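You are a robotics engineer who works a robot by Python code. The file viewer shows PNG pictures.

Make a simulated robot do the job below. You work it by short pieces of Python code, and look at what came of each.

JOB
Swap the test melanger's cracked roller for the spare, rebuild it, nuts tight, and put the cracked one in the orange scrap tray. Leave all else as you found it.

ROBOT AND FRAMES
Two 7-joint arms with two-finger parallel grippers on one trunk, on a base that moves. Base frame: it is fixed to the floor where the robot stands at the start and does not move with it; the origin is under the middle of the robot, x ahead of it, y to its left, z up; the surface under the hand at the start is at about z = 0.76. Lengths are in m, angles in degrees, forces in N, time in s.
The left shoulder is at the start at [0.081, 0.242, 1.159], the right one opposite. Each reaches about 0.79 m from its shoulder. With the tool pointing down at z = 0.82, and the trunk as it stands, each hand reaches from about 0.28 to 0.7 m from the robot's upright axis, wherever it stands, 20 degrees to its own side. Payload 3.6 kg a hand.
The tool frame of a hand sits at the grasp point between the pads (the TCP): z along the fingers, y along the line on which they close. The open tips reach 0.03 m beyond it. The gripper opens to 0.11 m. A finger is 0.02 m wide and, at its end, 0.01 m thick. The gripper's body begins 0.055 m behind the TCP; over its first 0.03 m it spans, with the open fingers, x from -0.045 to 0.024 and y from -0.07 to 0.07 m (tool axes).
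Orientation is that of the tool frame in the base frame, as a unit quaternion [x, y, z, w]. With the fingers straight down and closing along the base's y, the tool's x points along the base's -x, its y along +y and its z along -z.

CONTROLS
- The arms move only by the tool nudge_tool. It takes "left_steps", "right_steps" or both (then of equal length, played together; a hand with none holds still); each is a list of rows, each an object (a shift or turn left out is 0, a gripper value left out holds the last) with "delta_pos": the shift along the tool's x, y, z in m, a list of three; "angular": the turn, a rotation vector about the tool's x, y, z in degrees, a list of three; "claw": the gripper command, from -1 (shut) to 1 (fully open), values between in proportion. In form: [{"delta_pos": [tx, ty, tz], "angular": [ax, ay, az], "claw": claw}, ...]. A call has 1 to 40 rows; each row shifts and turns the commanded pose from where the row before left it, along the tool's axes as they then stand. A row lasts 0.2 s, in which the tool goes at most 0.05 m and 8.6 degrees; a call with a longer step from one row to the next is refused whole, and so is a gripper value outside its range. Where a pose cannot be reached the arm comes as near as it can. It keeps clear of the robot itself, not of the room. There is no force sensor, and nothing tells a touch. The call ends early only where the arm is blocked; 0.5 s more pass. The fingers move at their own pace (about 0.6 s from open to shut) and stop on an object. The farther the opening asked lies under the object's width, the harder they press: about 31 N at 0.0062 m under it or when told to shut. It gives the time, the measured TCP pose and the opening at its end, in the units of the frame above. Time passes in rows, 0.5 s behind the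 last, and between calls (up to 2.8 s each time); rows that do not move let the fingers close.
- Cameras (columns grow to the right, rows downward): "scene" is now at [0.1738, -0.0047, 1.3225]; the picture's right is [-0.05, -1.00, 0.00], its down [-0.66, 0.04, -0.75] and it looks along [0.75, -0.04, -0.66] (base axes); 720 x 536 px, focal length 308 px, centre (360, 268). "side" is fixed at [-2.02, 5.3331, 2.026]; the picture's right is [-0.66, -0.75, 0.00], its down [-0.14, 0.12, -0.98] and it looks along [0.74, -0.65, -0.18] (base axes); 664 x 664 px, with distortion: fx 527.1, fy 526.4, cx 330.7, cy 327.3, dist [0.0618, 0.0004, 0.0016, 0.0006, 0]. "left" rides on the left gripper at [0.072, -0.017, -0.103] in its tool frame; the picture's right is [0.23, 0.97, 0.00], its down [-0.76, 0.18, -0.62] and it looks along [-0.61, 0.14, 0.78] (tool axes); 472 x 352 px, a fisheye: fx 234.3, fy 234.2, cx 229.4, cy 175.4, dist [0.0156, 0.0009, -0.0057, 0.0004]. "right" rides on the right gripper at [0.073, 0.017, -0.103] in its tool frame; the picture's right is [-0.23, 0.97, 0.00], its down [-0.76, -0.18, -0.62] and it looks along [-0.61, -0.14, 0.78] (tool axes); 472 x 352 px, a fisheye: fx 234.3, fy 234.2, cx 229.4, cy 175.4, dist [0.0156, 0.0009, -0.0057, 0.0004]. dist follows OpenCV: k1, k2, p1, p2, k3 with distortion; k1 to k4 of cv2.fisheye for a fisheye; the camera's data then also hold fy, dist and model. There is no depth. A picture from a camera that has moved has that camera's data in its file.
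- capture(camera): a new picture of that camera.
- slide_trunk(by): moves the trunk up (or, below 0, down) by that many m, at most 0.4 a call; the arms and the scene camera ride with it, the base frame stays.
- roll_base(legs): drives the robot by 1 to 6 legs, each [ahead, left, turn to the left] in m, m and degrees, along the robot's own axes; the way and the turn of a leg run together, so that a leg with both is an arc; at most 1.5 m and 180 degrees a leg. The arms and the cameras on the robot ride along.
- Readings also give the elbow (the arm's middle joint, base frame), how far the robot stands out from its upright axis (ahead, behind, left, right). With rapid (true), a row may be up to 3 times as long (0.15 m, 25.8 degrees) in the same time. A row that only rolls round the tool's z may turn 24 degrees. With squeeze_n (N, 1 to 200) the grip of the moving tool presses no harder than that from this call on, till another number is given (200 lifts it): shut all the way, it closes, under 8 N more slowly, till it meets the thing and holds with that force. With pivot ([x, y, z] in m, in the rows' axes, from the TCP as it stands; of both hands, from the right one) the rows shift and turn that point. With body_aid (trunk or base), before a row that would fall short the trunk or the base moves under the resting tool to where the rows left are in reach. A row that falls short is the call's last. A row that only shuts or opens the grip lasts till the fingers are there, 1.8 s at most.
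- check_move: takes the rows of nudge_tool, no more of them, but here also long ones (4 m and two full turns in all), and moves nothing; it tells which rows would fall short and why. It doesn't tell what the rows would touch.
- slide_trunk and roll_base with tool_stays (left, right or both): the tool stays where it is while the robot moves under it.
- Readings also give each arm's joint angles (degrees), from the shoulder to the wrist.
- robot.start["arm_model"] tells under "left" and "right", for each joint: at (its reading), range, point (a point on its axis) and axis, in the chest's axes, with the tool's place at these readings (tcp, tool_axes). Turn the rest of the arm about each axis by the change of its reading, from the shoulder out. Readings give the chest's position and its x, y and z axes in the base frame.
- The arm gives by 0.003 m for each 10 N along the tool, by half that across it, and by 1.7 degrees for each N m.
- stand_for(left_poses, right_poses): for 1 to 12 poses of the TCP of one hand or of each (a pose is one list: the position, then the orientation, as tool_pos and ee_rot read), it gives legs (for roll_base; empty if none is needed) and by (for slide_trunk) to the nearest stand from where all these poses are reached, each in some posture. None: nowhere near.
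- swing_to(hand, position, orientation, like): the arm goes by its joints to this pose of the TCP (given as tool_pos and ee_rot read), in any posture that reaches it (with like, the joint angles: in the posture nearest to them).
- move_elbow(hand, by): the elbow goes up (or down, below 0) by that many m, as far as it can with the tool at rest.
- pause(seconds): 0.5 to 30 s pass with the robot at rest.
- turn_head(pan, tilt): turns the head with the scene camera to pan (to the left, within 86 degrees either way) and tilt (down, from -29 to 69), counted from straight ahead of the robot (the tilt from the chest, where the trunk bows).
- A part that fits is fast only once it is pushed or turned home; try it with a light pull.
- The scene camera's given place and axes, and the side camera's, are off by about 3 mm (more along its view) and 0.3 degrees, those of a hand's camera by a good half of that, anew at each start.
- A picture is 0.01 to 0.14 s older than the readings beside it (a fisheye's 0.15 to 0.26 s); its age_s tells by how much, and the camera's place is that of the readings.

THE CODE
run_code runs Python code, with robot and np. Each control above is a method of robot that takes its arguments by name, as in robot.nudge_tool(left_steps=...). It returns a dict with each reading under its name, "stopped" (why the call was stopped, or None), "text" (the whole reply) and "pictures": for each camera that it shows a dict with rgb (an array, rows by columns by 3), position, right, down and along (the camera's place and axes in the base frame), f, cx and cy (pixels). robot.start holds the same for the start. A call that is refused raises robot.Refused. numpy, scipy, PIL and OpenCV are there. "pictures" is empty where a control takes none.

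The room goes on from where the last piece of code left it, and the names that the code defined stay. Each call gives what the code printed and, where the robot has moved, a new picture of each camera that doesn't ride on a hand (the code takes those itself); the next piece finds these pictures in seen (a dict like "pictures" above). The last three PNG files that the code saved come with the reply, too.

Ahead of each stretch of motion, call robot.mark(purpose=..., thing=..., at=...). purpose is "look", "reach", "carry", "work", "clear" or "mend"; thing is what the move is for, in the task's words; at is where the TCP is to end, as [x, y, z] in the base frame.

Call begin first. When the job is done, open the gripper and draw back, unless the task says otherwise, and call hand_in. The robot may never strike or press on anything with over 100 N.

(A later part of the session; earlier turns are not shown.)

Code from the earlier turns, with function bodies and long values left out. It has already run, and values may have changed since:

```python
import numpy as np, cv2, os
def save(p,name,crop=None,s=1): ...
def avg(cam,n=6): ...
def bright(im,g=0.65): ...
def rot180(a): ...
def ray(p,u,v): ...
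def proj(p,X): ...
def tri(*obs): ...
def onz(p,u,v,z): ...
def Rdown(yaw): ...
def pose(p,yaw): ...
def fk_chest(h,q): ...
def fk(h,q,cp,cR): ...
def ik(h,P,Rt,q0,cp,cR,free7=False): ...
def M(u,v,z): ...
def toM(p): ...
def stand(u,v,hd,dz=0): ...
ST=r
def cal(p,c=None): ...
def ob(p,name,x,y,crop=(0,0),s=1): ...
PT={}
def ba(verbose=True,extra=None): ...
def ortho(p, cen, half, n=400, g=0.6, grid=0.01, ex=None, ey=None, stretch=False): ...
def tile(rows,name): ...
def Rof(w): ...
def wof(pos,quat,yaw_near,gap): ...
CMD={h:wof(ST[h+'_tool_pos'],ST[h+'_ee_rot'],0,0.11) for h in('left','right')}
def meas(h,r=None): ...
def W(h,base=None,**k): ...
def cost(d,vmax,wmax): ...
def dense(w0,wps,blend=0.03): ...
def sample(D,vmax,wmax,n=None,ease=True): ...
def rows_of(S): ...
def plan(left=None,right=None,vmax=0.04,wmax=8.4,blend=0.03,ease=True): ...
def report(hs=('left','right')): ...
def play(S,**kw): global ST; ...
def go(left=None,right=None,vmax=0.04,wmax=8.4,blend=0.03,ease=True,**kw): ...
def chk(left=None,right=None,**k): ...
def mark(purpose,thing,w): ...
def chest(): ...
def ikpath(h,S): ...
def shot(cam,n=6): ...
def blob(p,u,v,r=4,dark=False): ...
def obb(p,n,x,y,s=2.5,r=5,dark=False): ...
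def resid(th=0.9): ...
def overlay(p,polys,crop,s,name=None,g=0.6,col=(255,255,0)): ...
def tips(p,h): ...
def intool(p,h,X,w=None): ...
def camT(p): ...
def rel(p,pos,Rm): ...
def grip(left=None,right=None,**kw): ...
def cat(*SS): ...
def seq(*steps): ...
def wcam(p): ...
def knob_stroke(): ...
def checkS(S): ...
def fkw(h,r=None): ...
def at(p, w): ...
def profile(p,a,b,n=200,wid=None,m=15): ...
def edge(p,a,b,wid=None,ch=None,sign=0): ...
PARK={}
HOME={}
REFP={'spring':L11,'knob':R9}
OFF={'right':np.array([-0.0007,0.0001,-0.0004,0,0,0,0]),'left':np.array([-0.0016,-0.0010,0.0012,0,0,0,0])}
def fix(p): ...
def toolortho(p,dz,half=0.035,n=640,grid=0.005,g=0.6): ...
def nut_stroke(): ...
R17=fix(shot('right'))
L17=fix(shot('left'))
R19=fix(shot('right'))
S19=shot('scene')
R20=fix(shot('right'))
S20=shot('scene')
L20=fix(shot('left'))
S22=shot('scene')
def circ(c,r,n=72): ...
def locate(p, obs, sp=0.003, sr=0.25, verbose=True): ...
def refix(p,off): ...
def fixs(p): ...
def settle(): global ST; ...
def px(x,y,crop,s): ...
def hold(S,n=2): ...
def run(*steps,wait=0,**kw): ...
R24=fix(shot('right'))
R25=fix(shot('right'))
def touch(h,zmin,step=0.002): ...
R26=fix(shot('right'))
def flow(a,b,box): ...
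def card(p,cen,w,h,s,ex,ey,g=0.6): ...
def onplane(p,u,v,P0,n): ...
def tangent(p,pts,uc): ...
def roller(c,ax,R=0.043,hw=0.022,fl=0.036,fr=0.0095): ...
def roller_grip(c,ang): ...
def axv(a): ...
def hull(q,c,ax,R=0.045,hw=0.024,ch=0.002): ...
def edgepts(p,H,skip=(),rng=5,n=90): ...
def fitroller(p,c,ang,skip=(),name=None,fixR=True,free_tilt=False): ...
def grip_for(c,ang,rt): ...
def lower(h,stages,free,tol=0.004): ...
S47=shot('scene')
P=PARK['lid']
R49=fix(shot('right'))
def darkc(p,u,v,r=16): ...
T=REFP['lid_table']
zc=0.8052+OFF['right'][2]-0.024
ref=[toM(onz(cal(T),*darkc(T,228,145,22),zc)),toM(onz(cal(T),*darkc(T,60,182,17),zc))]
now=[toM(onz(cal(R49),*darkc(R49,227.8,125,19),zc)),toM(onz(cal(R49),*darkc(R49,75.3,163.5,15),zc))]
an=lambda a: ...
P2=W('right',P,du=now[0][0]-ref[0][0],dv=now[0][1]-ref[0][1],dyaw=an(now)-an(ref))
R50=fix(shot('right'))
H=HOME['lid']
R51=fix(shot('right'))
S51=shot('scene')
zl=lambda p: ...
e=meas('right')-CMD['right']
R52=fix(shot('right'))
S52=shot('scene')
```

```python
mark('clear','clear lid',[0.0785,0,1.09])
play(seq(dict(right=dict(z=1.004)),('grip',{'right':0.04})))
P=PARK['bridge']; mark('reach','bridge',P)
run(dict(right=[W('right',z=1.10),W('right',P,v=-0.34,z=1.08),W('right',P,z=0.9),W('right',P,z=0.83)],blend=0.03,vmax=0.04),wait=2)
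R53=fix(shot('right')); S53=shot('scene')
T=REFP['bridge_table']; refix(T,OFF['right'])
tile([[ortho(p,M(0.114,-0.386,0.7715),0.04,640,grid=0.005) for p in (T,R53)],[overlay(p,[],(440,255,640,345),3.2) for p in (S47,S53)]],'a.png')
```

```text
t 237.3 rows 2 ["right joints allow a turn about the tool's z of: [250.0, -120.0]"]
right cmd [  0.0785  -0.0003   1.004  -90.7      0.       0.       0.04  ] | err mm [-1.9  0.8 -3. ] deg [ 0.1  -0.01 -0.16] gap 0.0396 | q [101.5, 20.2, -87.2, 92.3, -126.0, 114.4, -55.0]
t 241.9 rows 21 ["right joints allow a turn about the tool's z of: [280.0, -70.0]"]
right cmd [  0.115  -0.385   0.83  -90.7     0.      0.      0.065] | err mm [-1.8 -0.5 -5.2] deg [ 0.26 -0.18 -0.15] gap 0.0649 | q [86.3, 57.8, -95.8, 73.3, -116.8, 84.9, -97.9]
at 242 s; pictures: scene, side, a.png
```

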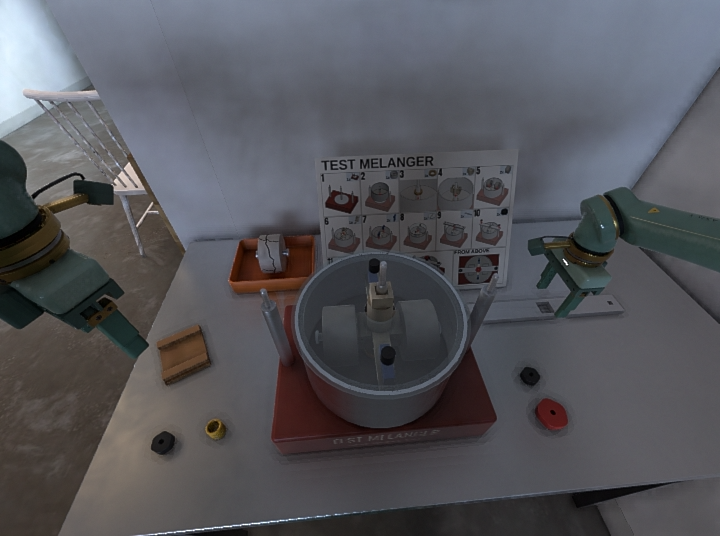

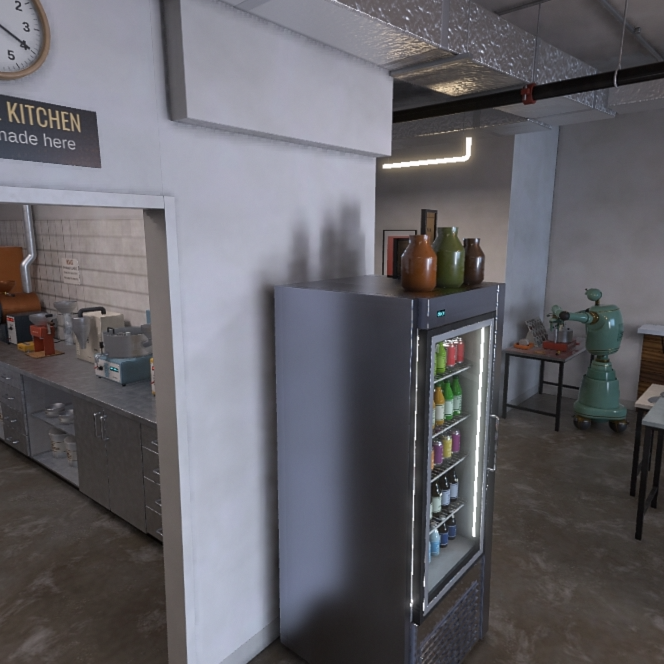

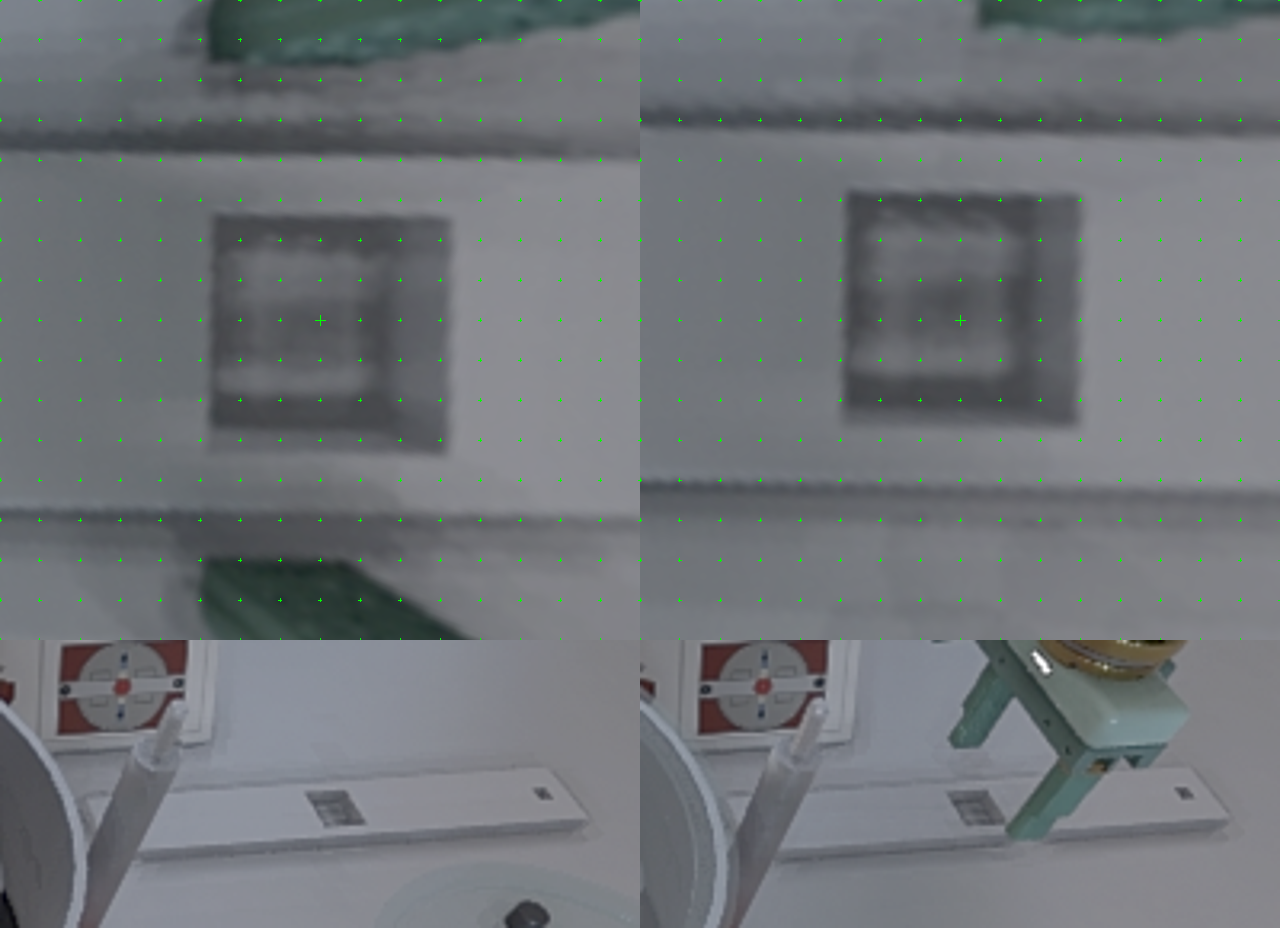

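```python
run(dict(right=W('right',P,u=0.1164,v=-0.3856,z=0.7968,gap=0.058),vmax=0.012),('grip',{'right':0}))
H=HOME['bridge']; mark('carry','bridge back onto its posts',H)
assert abs(ST['right_finger_gap']-0.0437)<0.002
run(dict(right=[W('right',z=0.9),W('right',H,u=0.09,v=-0.385,z=1.115),W('right',H,z=1.125),W('right',H,z=1.085)],blend=0.03,vmax=0.032),dict(right=W('right',H,z=1.059),vmax=0.012),wait=2)
R54=fix(shot('right')); S54=shot('scene'); L54=fix(shot('left'))
refix(R20,OFF['right'])
tile([[toolortho(R20,0.0205,0.04),toolortho(R54,0.0205,0.04)]],'a.png')
tile([[overlay(p,[],(235,265,295,325),10),overlay(p,[],(465,250,525,310),10)] for p in (S20,S54)],'b.png')
tile([[overlay(p,[],(380,0,472,100),7) for p in (L20,L54)]],'c.png')
print('scene: bridge L',flow(S20,S54,(240,268,285,303)),'bridge R',flow(S20,S54,(478,254,522,288)),'post L',flow(S20,S54,(255,308,300,370)),'post R',flow(S20,S54,(462,292,500,350)))
print('hand: roller',flow(R20,R54,(235,0,285,60)),'pegN',flow(R20,R54,(125,110,175,150)),'pegF',flow(R20,R54,(295,75,345,125)))
```

```text
t 243.9 rows 4 ["right joints allow a turn about the tool's z of: [280.0, -70.0]"]
right cmd [  0.1164  -0.3856   0.7968 -90.7      0.       0.       0.    ] | err mm [-0.5  0.3 -4.8] deg [ 0.26 -0.25 -0.06] gap 0.0436 | q [82.1, 55.1, -95.3, 68.7, -115.5, 80.5, -98.0]
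t 250.0 rows 30 ["right joints allow a turn about the tool's z of: [240.0, -130.0]"]
right cmd [  0.0031  -0.0006   1.059  -90.7      0.       0.       0.    ] | err mm [-2.1  1.1 -4.2] deg [ 0.26 -0.18 -0.15] gap 0.0436 | q [105.5, 23.2, -80.6, 108.5, -124.1, 123.6, -46.2]
scene: bridge L (array([-0.46,  0.55]), 0.992) bridge R (array([1.05, 0.58]), 0.978) post L (array([-0.11,  0.03]), 0.998) post R (array([0.12, 0.1 ]), 0.997)
hand: roller (array([1.02, 0.34]), 0.994) pegN (array([ 0.51, -0.52]), 0.999) pegF (array([1.29, 0.7 ]), 0.996)
at 250 s; pictures: scene, side, a.png, b.png, c.png
```

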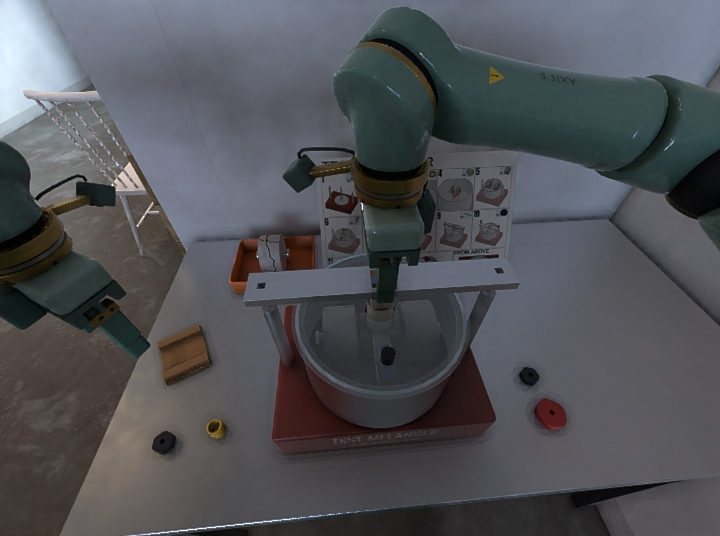

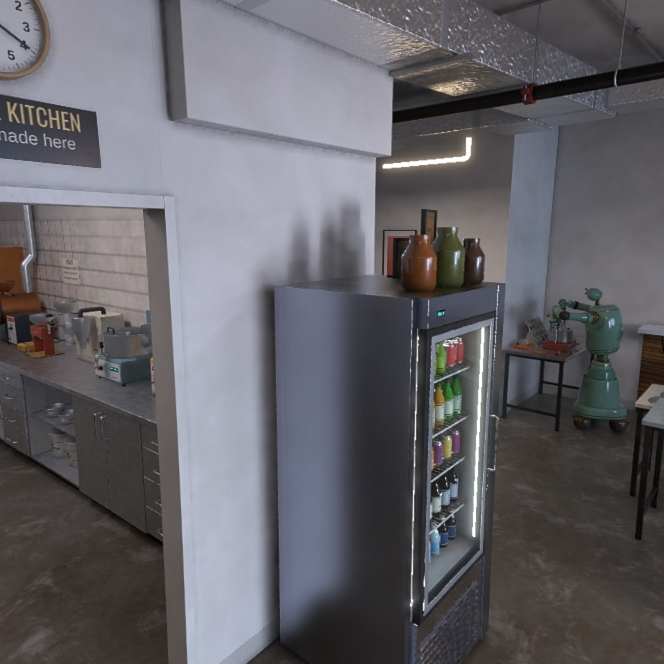

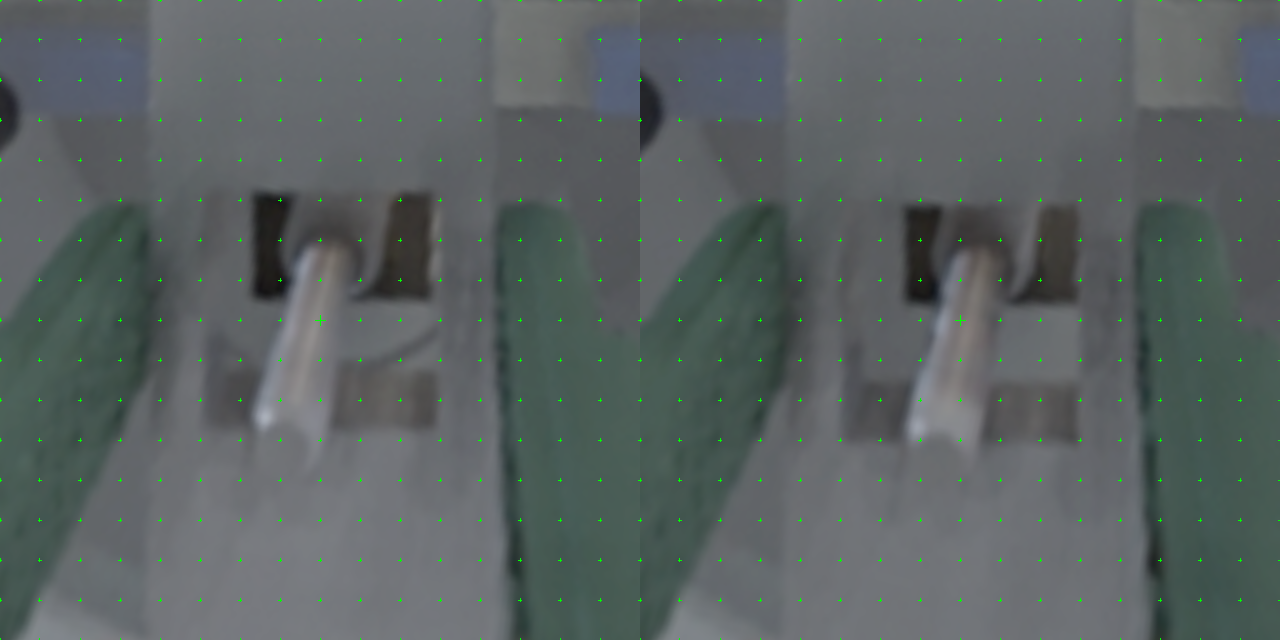

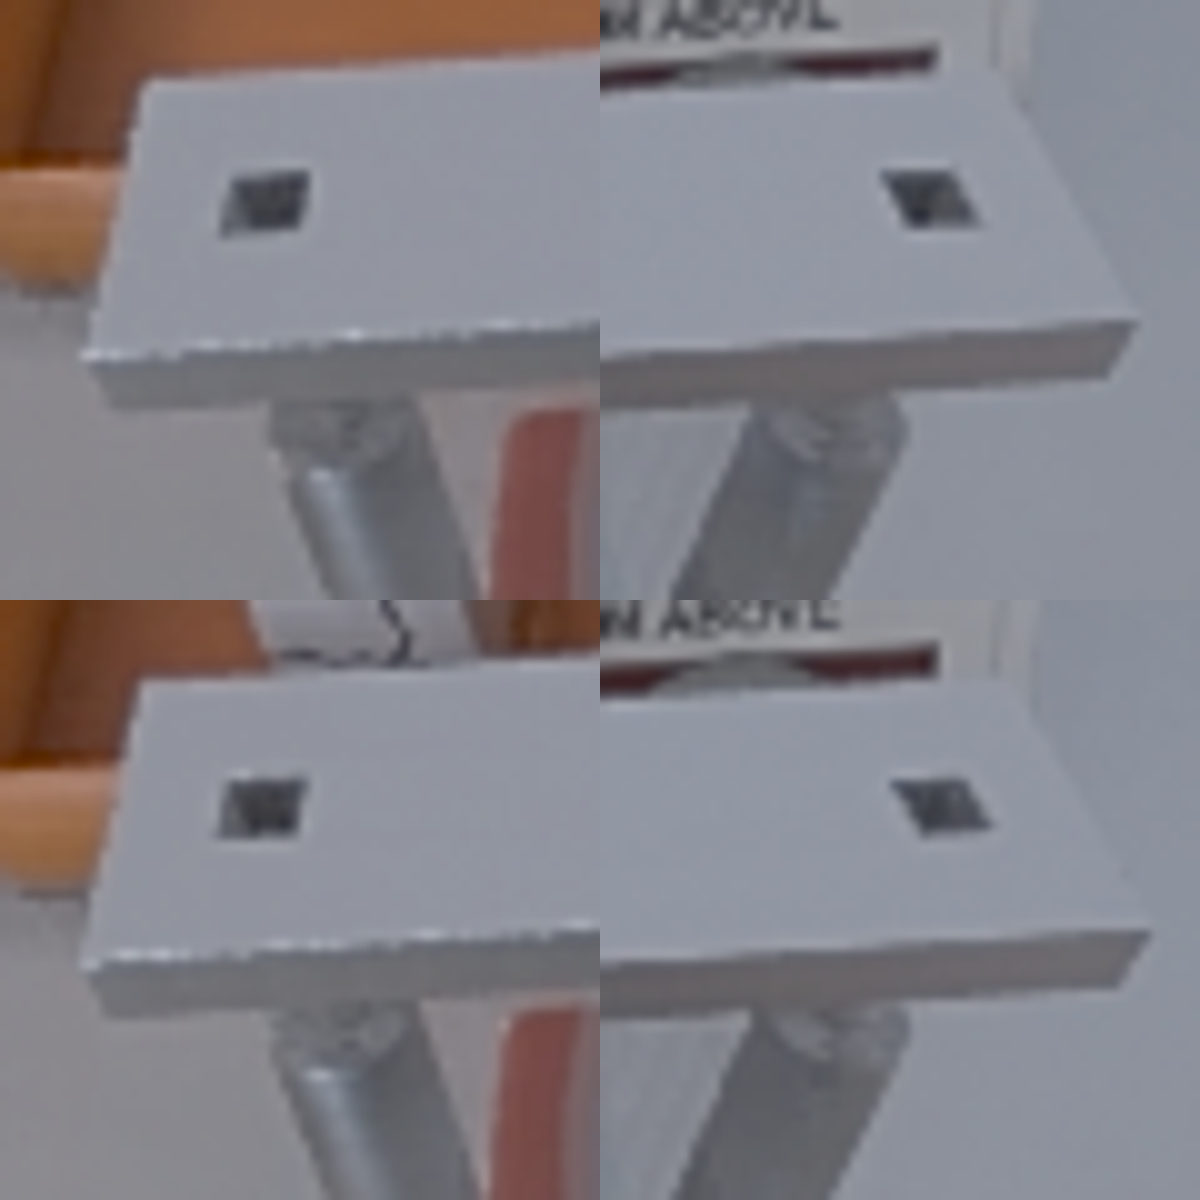

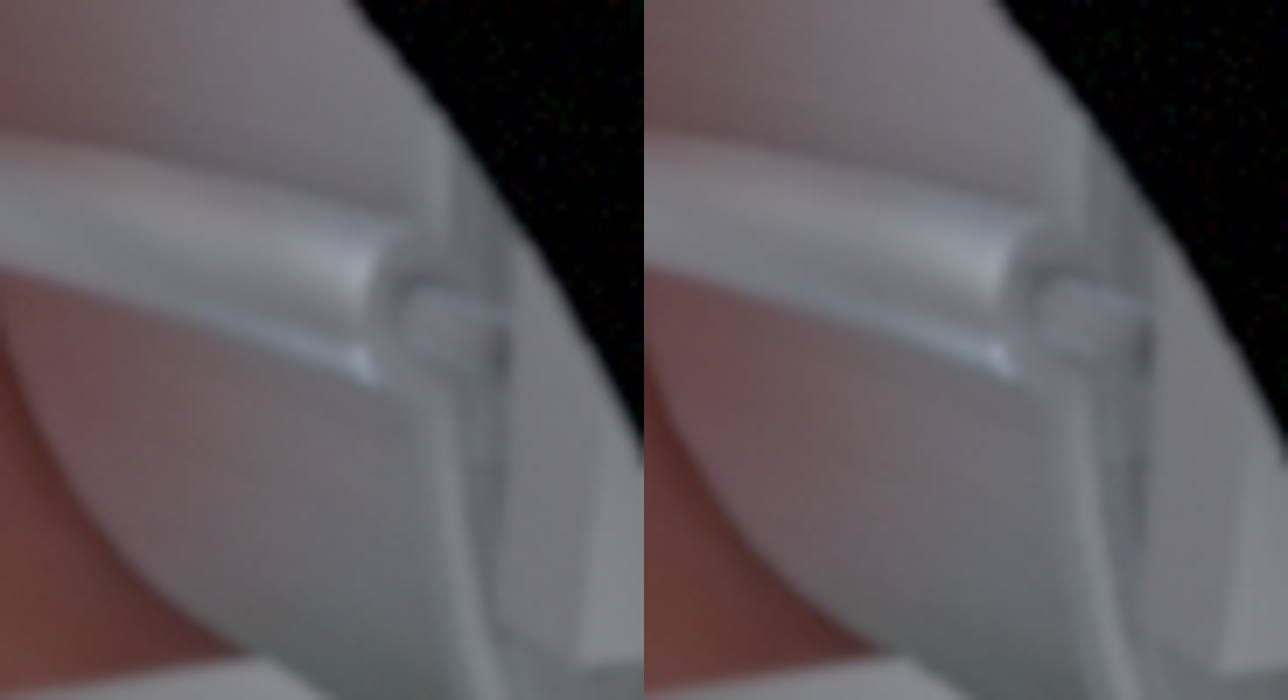

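```python
run(dict(right=dict(du=0.0017,dv=0.0002,z=1.058),vmax=0.003),dict(right=dict(z=1.046),vmax=0.004,ease=False))
e=meas('right')-CMD['right']
if e[2]<-0.001 and np.abs(e[4:6]).max()<0.8:
    run(dict(right=dict(z=1.0255),vmax=0.005),wait=2)
R55=fix(shot('right')); S55=shot('scene'); L55=fix(shot('left'))
refix(R19,OFF['right'])
tile([[toolortho(R19,0.0205,0.04),toolortho(R55,0.0205,0.04)]],'a.png')
tile([[overlay(p,[],(240,280,300,335),10),overlay(p,[],(460,265,520,320),10)] for p in (S19,S55)],'b.png')
```

```text
t 251.3 rows 4 ["right joints allow a turn about the tool's z of: [240.0, -130.0]"]
right cmd [  0.0048  -0.0004   1.046  -90.7      0.       0.       0.    ] | err mm [-1.9  0.  -4. ] deg [ 0.26 -0.18 -0.15] gap 0.0436 | q [104.1, 23.4, -81.4, 108.7, -125.0, 122.2, -45.7]
t 252.9 rows 8 ["right joints allow a turn about the tool's z of: [240.0, -130.0]"]
right cmd [  0.0048  -0.0004   1.0255 -90.7      0.       0.       0.    ] | err mm [-1.9  0.4 -1. ] deg [ 0.26 -0.18 -0.15] gap 0.0436 | q [102.1, 23.6, -82.4, 109.4, -126.2, 120.4, -44.5]
at 253 s; pictures: scene, side, a.png, b.png
```

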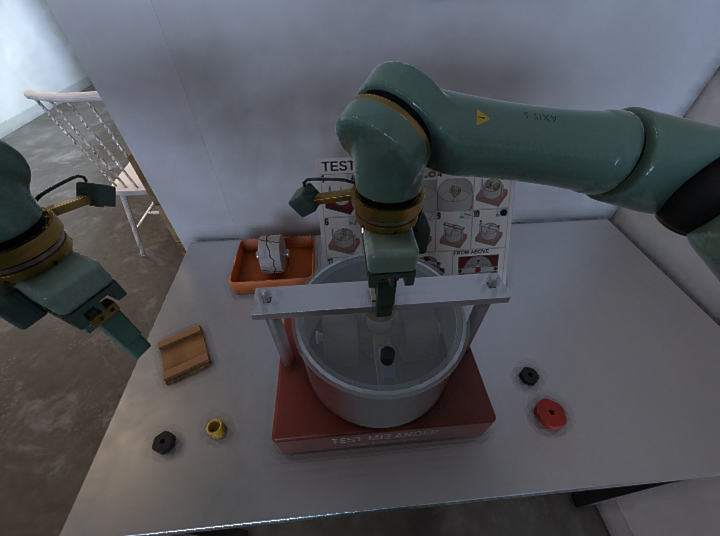

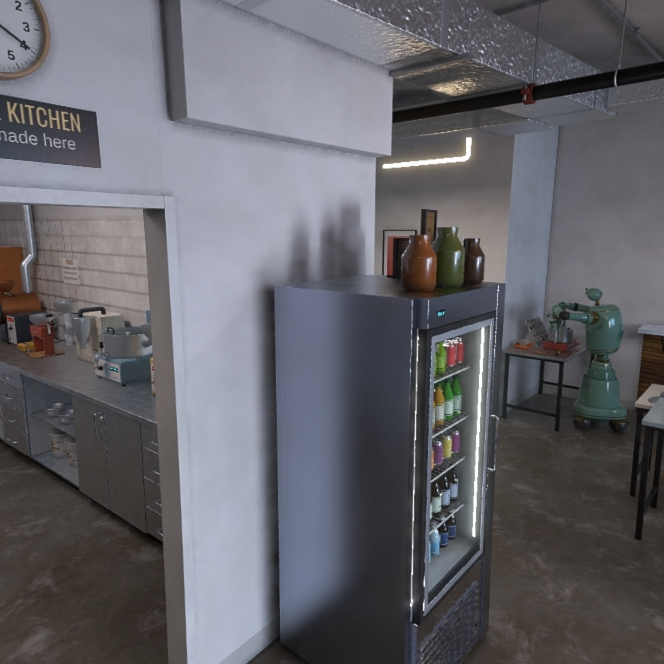

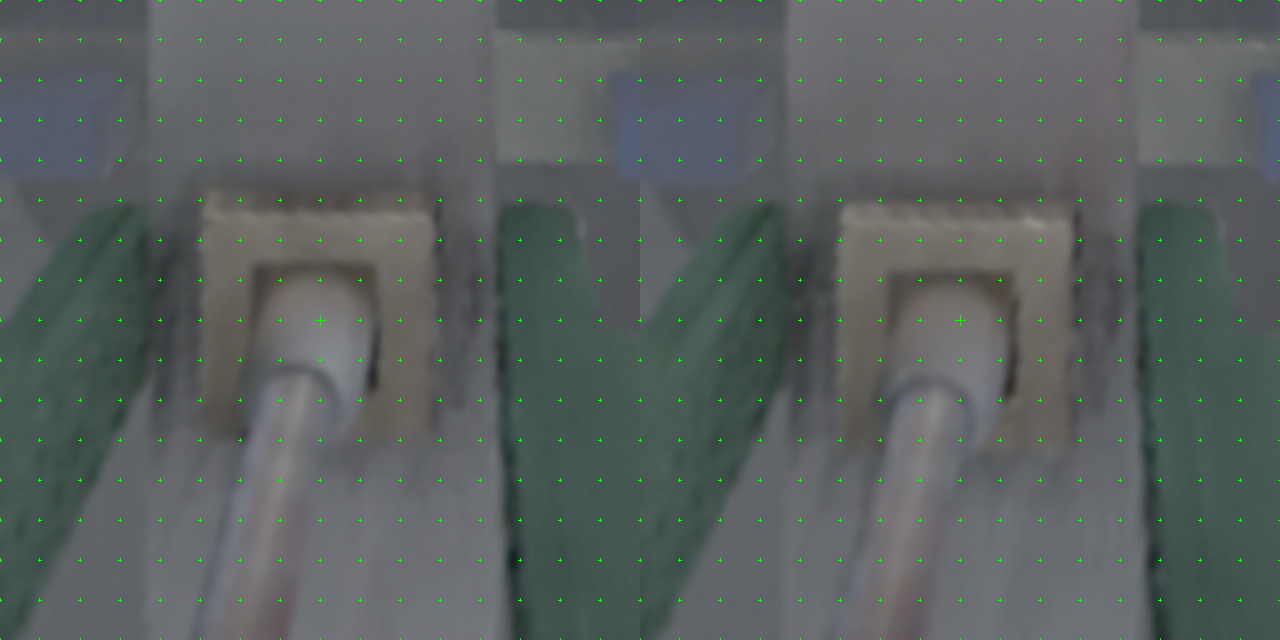

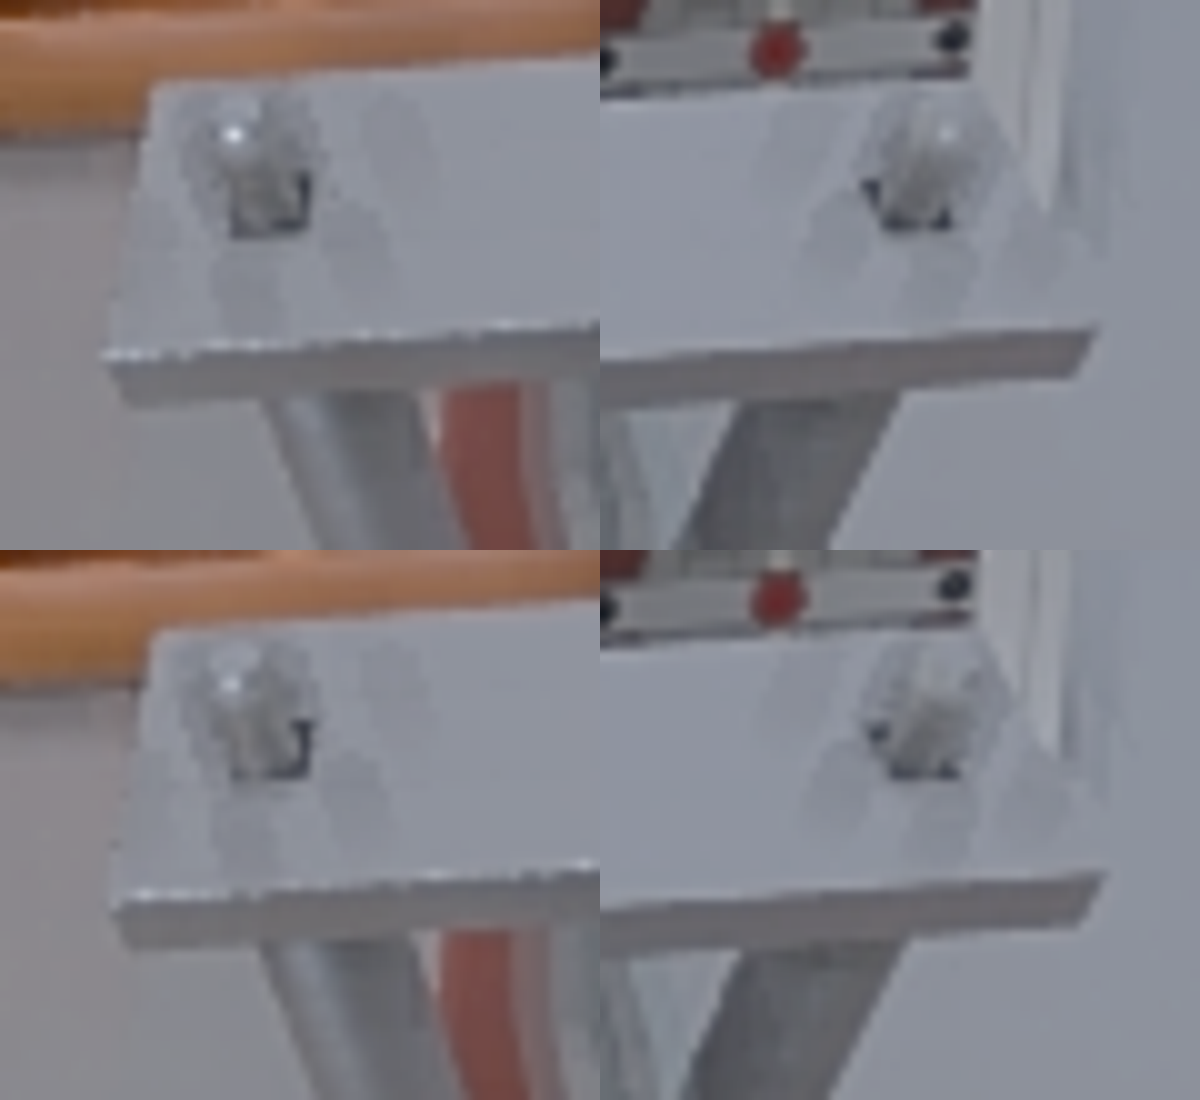

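```python
mark('clear','bridge',[0.0048,-0.0004,1.11])
play(seq(dict(right=dict(z=1.028)),('grip',{'right':0.062})))
PL,PR=PARK['nutL'],PARK['nutR']; mark('reach','black bridge nuts',PR)
run(dict(right=[W('right',z=1.115),W('right',PR,v=-0.26,z=1.09,yaw=-65),W('right',PR,z=0.92),W('right',PR,z=0.825)],left=[W('left',PL,u=-0.07,z=0.90,yaw=280),W('left',PL,z=0.825)],blend=0.03,vmax=0.04),wait=2)
R56=fix(shot('right')); L56=fix(shot('left')); S56=shot('scene')
print(OFF)
OFF['right'][:3]=[-0.0019,0.0002,-0.004]; OFF['left'][:3]=[-0.0026,-0.0013,-0.0015]
for p in (R56,L56): refix(p,OFF[p['cam']])
def portho(p,w,z,half=0.03,n=640):
    Rm=Rof(w); return ortho(p,M(w[0],w[1],z),half,n,grid=0.005,g=0.5,ex=Rm.apply([0,1,0]),ey=Rm.apply([1,0,0]))
tile([[portho(L56,PL+OFF['left'],0.7755),portho(R56,PR+OFF['right'],0.7755)]],'a.png')
```

```text
t 253.6 rows 2 ["right joints allow a turn about the tool's z of: [240.0, -130.0]"]
right cmd [  0.0048  -0.0004   1.028  -90.7      0.       0.       0.062 ] | err mm [-1.7  1.6 -4.8] deg [ 0.26 -0.18 -0.15] gap 0.0617 | q [102.0, 23.6, -82.4, 109.5, -126.2, 120.3, -44.4]
t 258.1 rows 22 ["left joints allow a turn about the tool's z of: [350.0, -20.0]", "right joints allow a turn about the tool's z of: [280.0, -80.0]"]
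left cmd [ -0.08    0.35    0.825 300.      0.      0.      0.048] | err mm [-1.5 -1.6 -1.5] deg [-0.23  0.    0.  ] gap 0.0478 | q [73.2, 71.0, -93.2, 131.4, -142.1, 89.5, 157.8]
right cmd [ -0.03   -0.28    0.825 -54.      0.      0.      0.048] | err mm [-1.6  0.  -2. ] deg [ 0.39 -0.31 -0.08] gap 0.0484 | q [84.2, 71.2, -101.3, 118.5, -131.3, 83.0, -99.3]
{'right': array([-0.0012, -0.0008, -0.004 ,  0.    ,  0.    ,  0.    ,  0.    ]), 'left': array([-0.0016, -0.001 , -0.0008,  0.    ,  0.    ,  0.    ,  0.    ])}
at 258 s; pictures: scene, side, a.png
```

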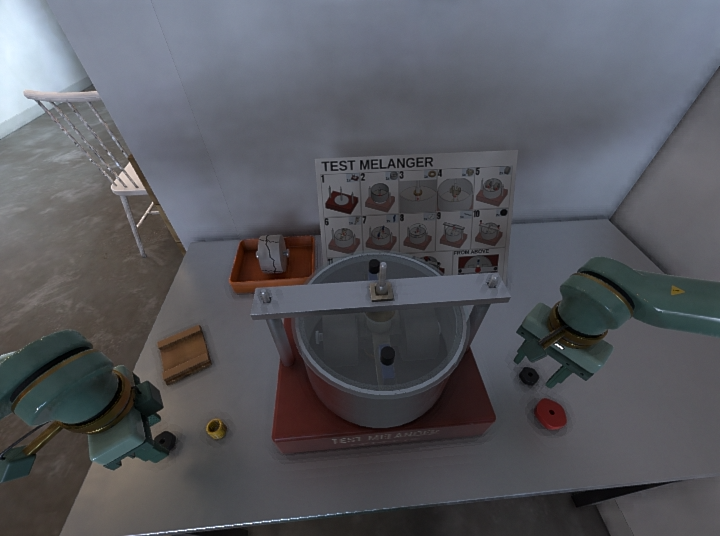

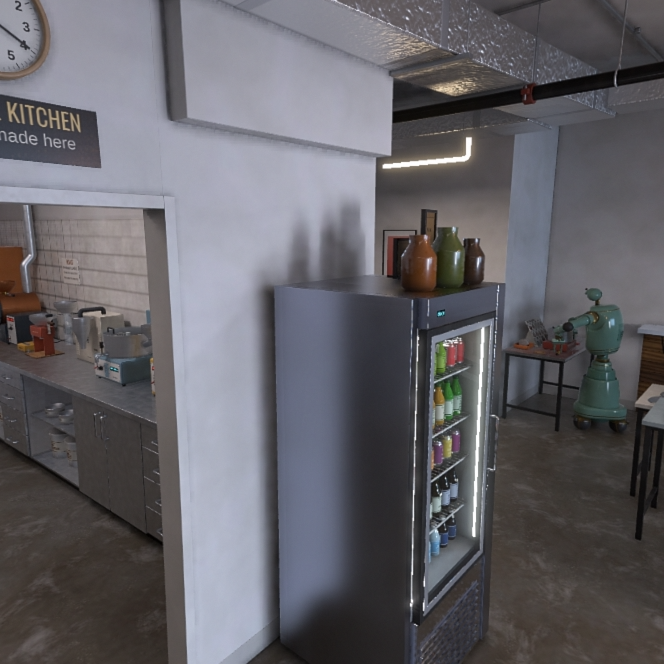

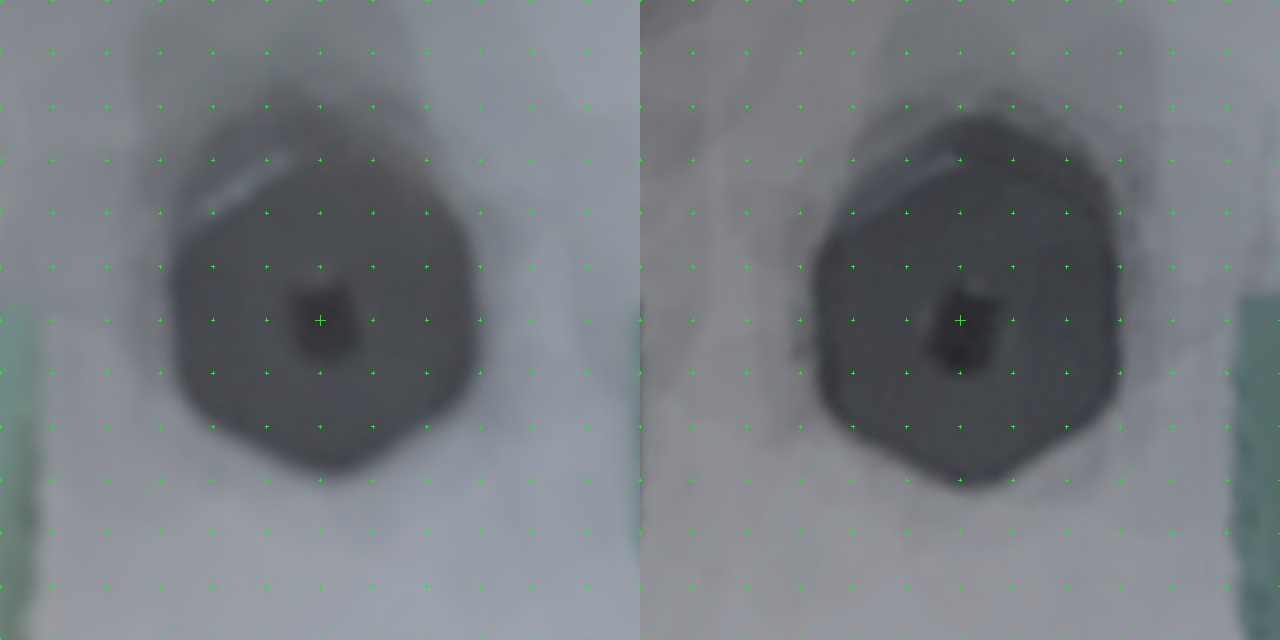

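```python
run(dict(left=W('left',PL,z=0.7928,gap=0.042),right=W('right',PR,z=0.7945,gap=0.042),vmax=0.012),('grip',{'left':0,'right':0}))
assert 0.027<ST['left_finger_gap']<0.033 and 0.027<ST['right_finger_gap']<0.033
sL=toM(PT['studL']); sR=toM(PT['studR'])
NL=W('left',HOME['nutL'],u=sL[0]-OFF['left'][0],v=sL[1]-OFF['left'][1],z=1.064); NR=W('right',HOME['nutR'],u=sR[0]-OFF['right'][0],v=sR[1]-OFF['right'][1],z=1.0665)
print(NL,NR)
mark('carry','black bridge nuts onto their studs',NR)
run(dict(left=[W('left',z=0.88),W('left',u=-0.04,v=0.30,z=1.09),W('left',NL,z=1.095),NL],right=[W('right',z=0.88),W('right',u=-0.02,v=-0.27,z=1.09,yaw=-15),W('right',NR,z=1.097),NR],blend=0.02,vmax=0.035),wait=2)
R57=fix(shot('right')); L57=fix(shot('left')); S57=shot('scene')
for p in (L17,R17): refix(p,OFF[p['cam']])
tile([[toolortho(L17,0.017,0.035,600,g=0.5),toolortho(R17,0.017,0.035,600,g=0.5)],[toolortho(L57,0.017,0.035,600,g=0.5),toolortho(R57,0.017,0.035,600,g=0.5)]],'a.png')
tile([[portho(L57,[sL[0],sL[1],0,300,0,0],1.005,0.04),portho(R57,[sR[0],sR[1],0,0,0,0],1.005,0.04)]],'b.png')
tile([[overlay(S57,[PT['studL']],(225,250,295,330),9),overlay(S57,[PT['studR']],(465,235,535,315),9)]],'c.png')
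```

```text
t 260.0 rows 4 ["left joints allow a turn about the tool's z of: [350.0, -20.0]", "right joints allow a turn about the tool's z of: [280.0, -80.0]"]
left cmd [ -0.08     0.35     0.7928 300.       0.       0.       0.    ] | err mm [-2.4 -0.  -2. ] deg [ 0.03 -0.32 -0.06] gap 0.0299 | q [69.0, 68.7, -94.1, 127.4, -144.4, 85.3, 159.3]
right cmd [ -0.03    -0.28     0.7945 -54.       0.       0.       0.    ] | err mm [-1.6 -1.  -3.6] deg [0.24 0.16 0.04] gap 0.0306 | q [80.0, 69.2, -102.1, 115.5, -133.1, 78.0, -96.8]
[  0.0062   0.1485   1.064  300.       0.       0.       0.    ] [ 0.0027 -0.1482  1.0665  0.      0.      0.      0.    ]
t 264.1 rows 18 ["left joints allow a turn about the tool's z of: [340.0, -40.0]", "right joints allow a turn about the tool's z of: [350.0, -20.0]"]
left cmd [  0.0062   0.1485   1.064  300.       0.       0.       0.    ] | err mm [-3.1 -2.7 -0.4] deg [-0.13  0.    0.  ] gap 0.0299 | q [106.2, 28.7, -78.9, 111.1, -124.1, 125.9, 159.5]
right cmd [ 0.0027 -0.1482  1.0665  0.      0.      0.      0.    ] | err mm [-1.4  0.3 -3.9] deg [-0.02 -0.21  0.25] gap 0.0306 | q [115.9, 50.3, -90.1, 118.5, -114.4, 117.6, -150.8]
at 264 s; pictures: scene, side, a.png, b.png, c.png
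```

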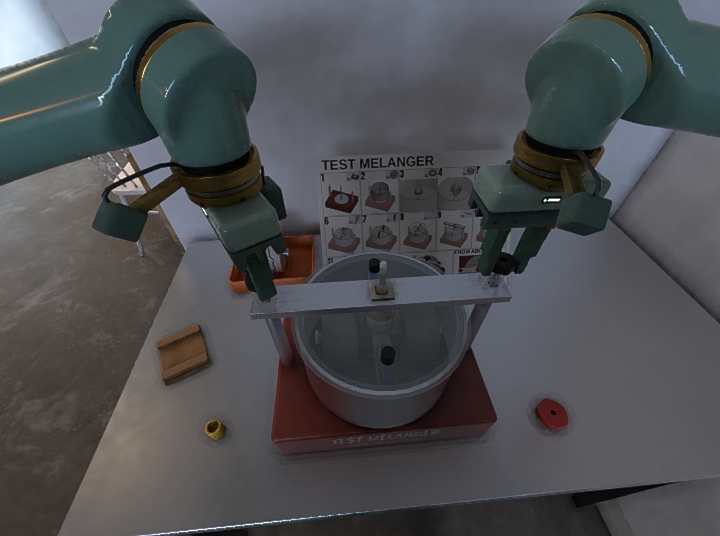

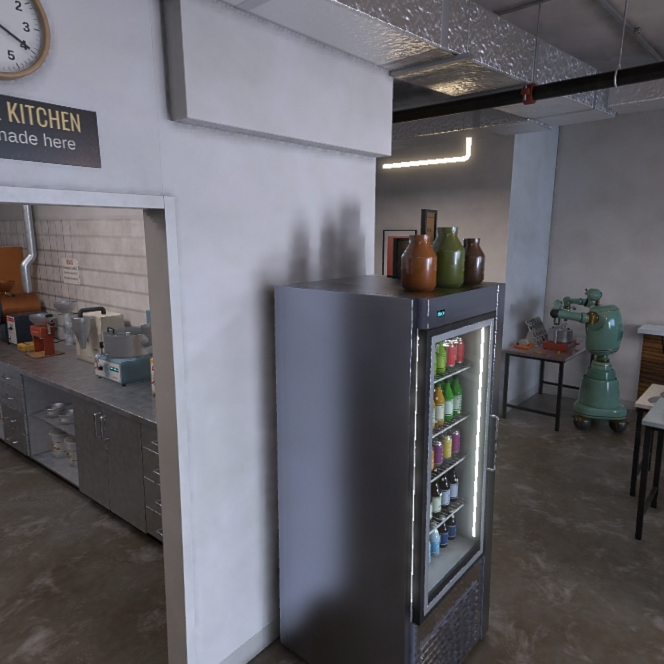

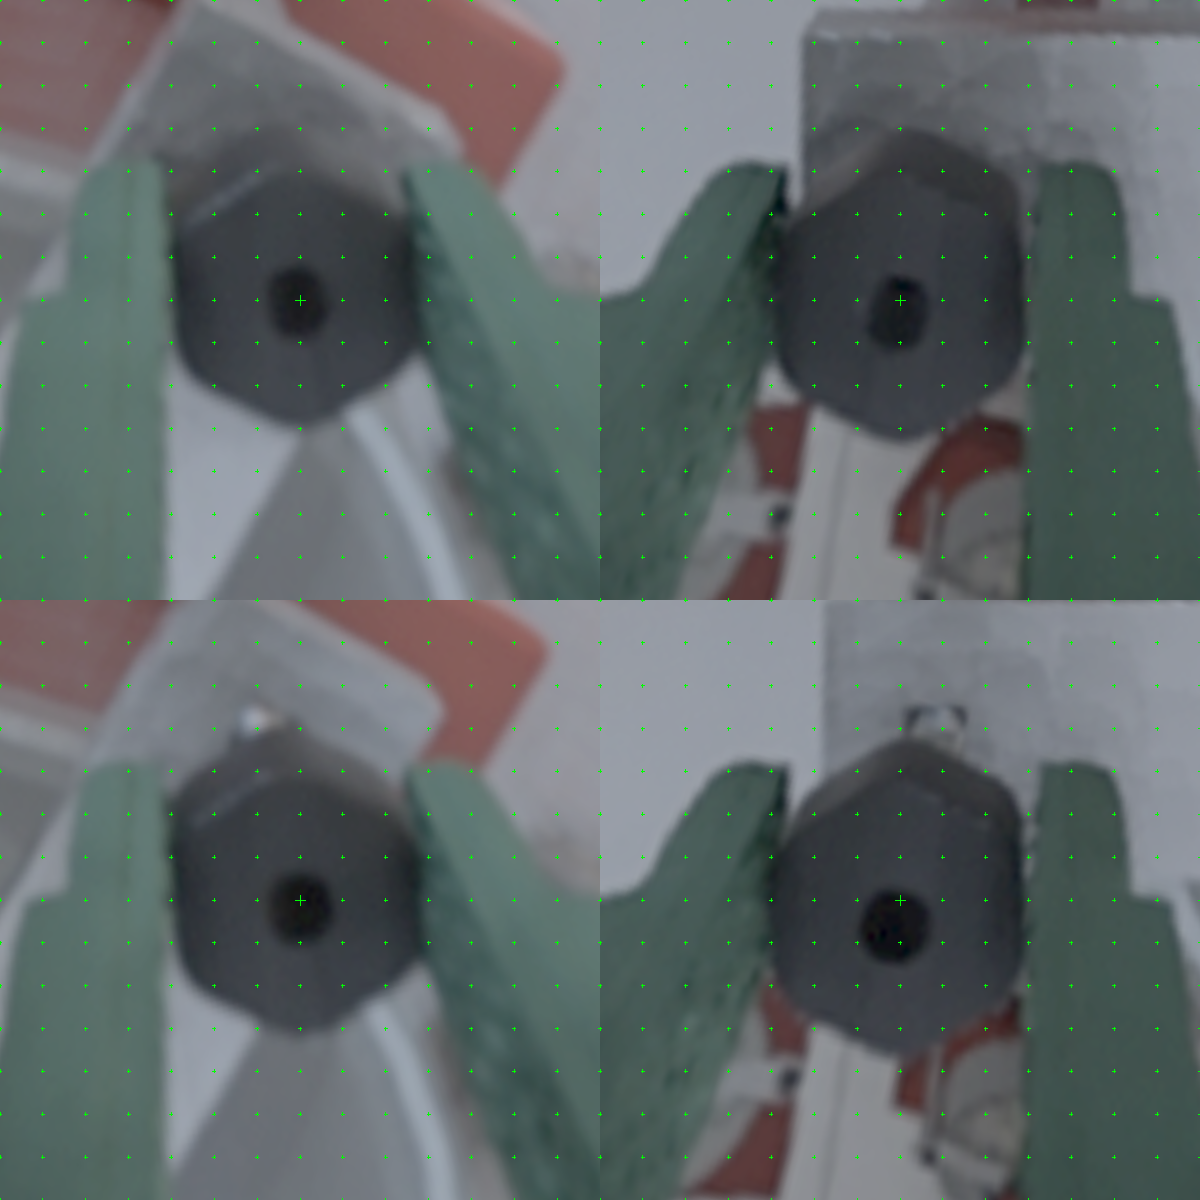

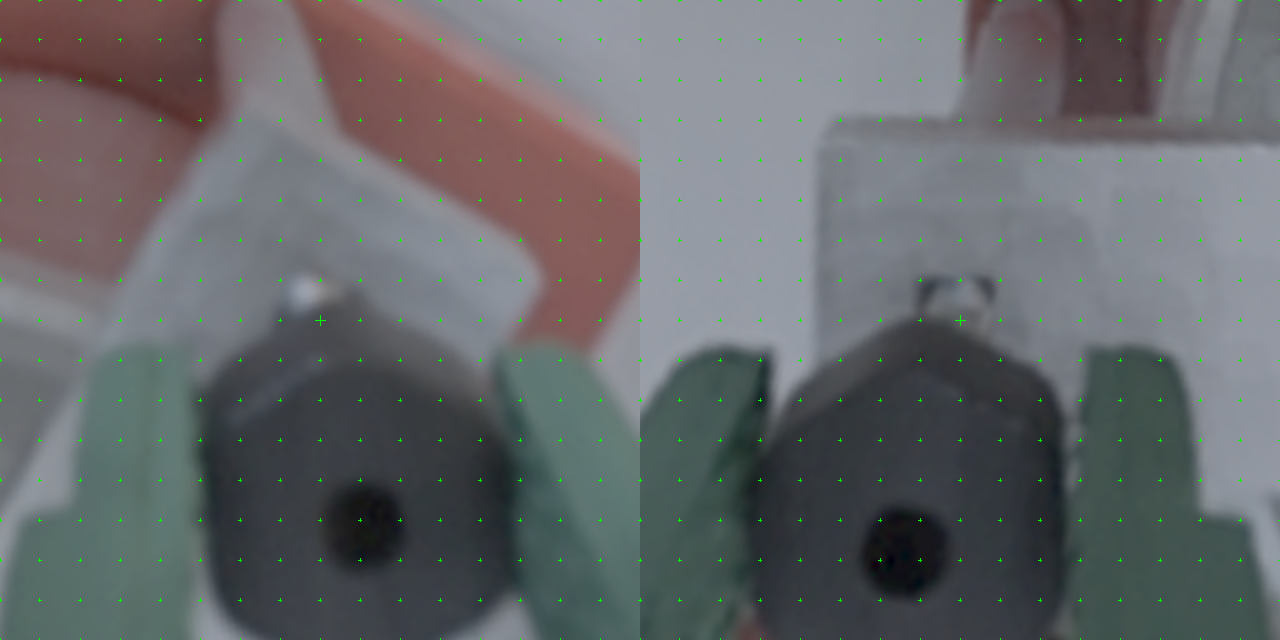

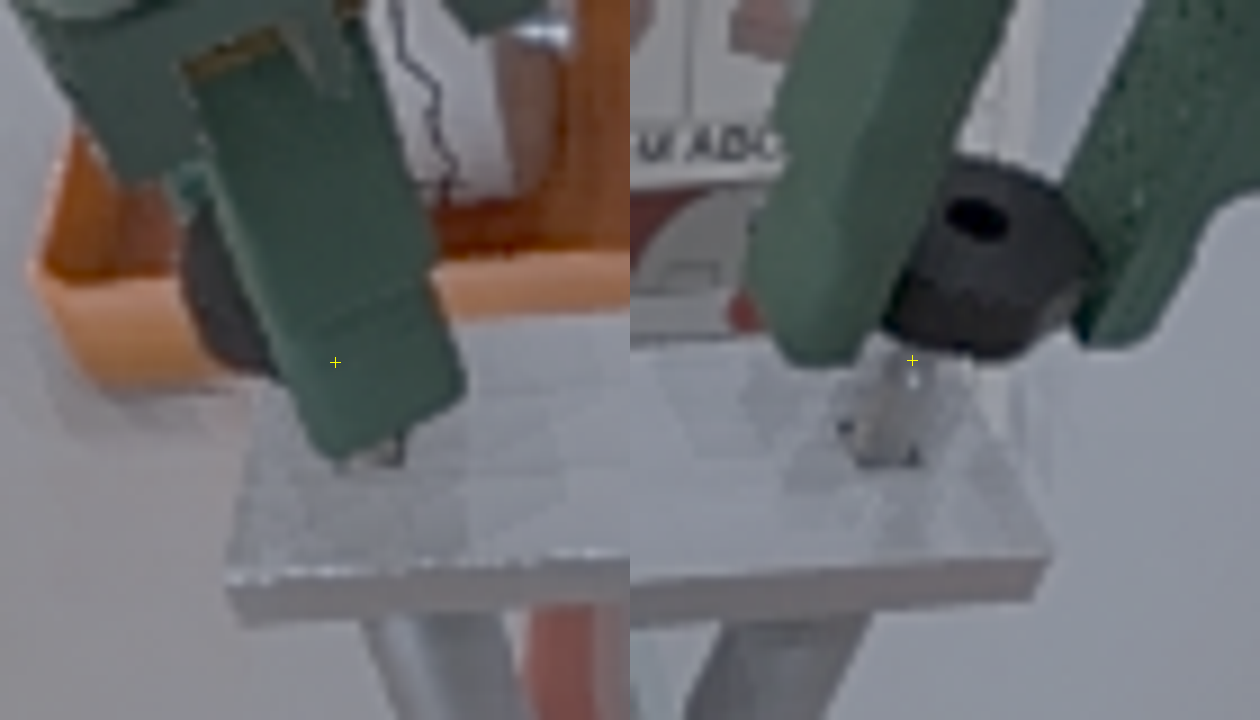

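```python
run(dict(left=dict(z=1.056,dv=0.0004),right=dict(z=1.0575,du=-0.0009,dv=-0.0003),vmax=0.006),dict(left=dict(z=1.0465),right=dict(z=1.048),vmax=0.003,ease=False),wait=2)
R58=fix(shot('right')); L58=fix(shot('left'))
tile([[portho(L58,[sL[0],sL[1],0,300,0,0],1.005,0.04),portho(R58,[sR[0],sR[1],0,0,0,0],1.005,0.04)]],'b.png')
```

```text
t 265.7 rows 8 ["left joints allow a turn about the tool's z of: [340.0, -30.0]", "right joints allow a turn about the tool's z of: [350.0, -20.0]"]
left cmd [  0.0062   0.1489   1.0465 300.       0.       0.       0.    ] | err mm [-2.1 -2.4 -0.7] deg [-0.13  0.    0.  ] gap 0.0299 | q [104.0, 29.2, -79.7, 112.1, -125.4, 124.3, 160.6]
right cmd [ 0.0018 -0.1485  1.048   0.      0.      0.      0.    ] | err mm [-2.1  1.4 -3.4] deg [-0.02 -0.21  0.25] gap 0.0306 | q [113.6, 50.8, -90.7, 119.8, -115.7, 115.4, -149.2]
at 266 s; pictures: scene, side, b.png
```

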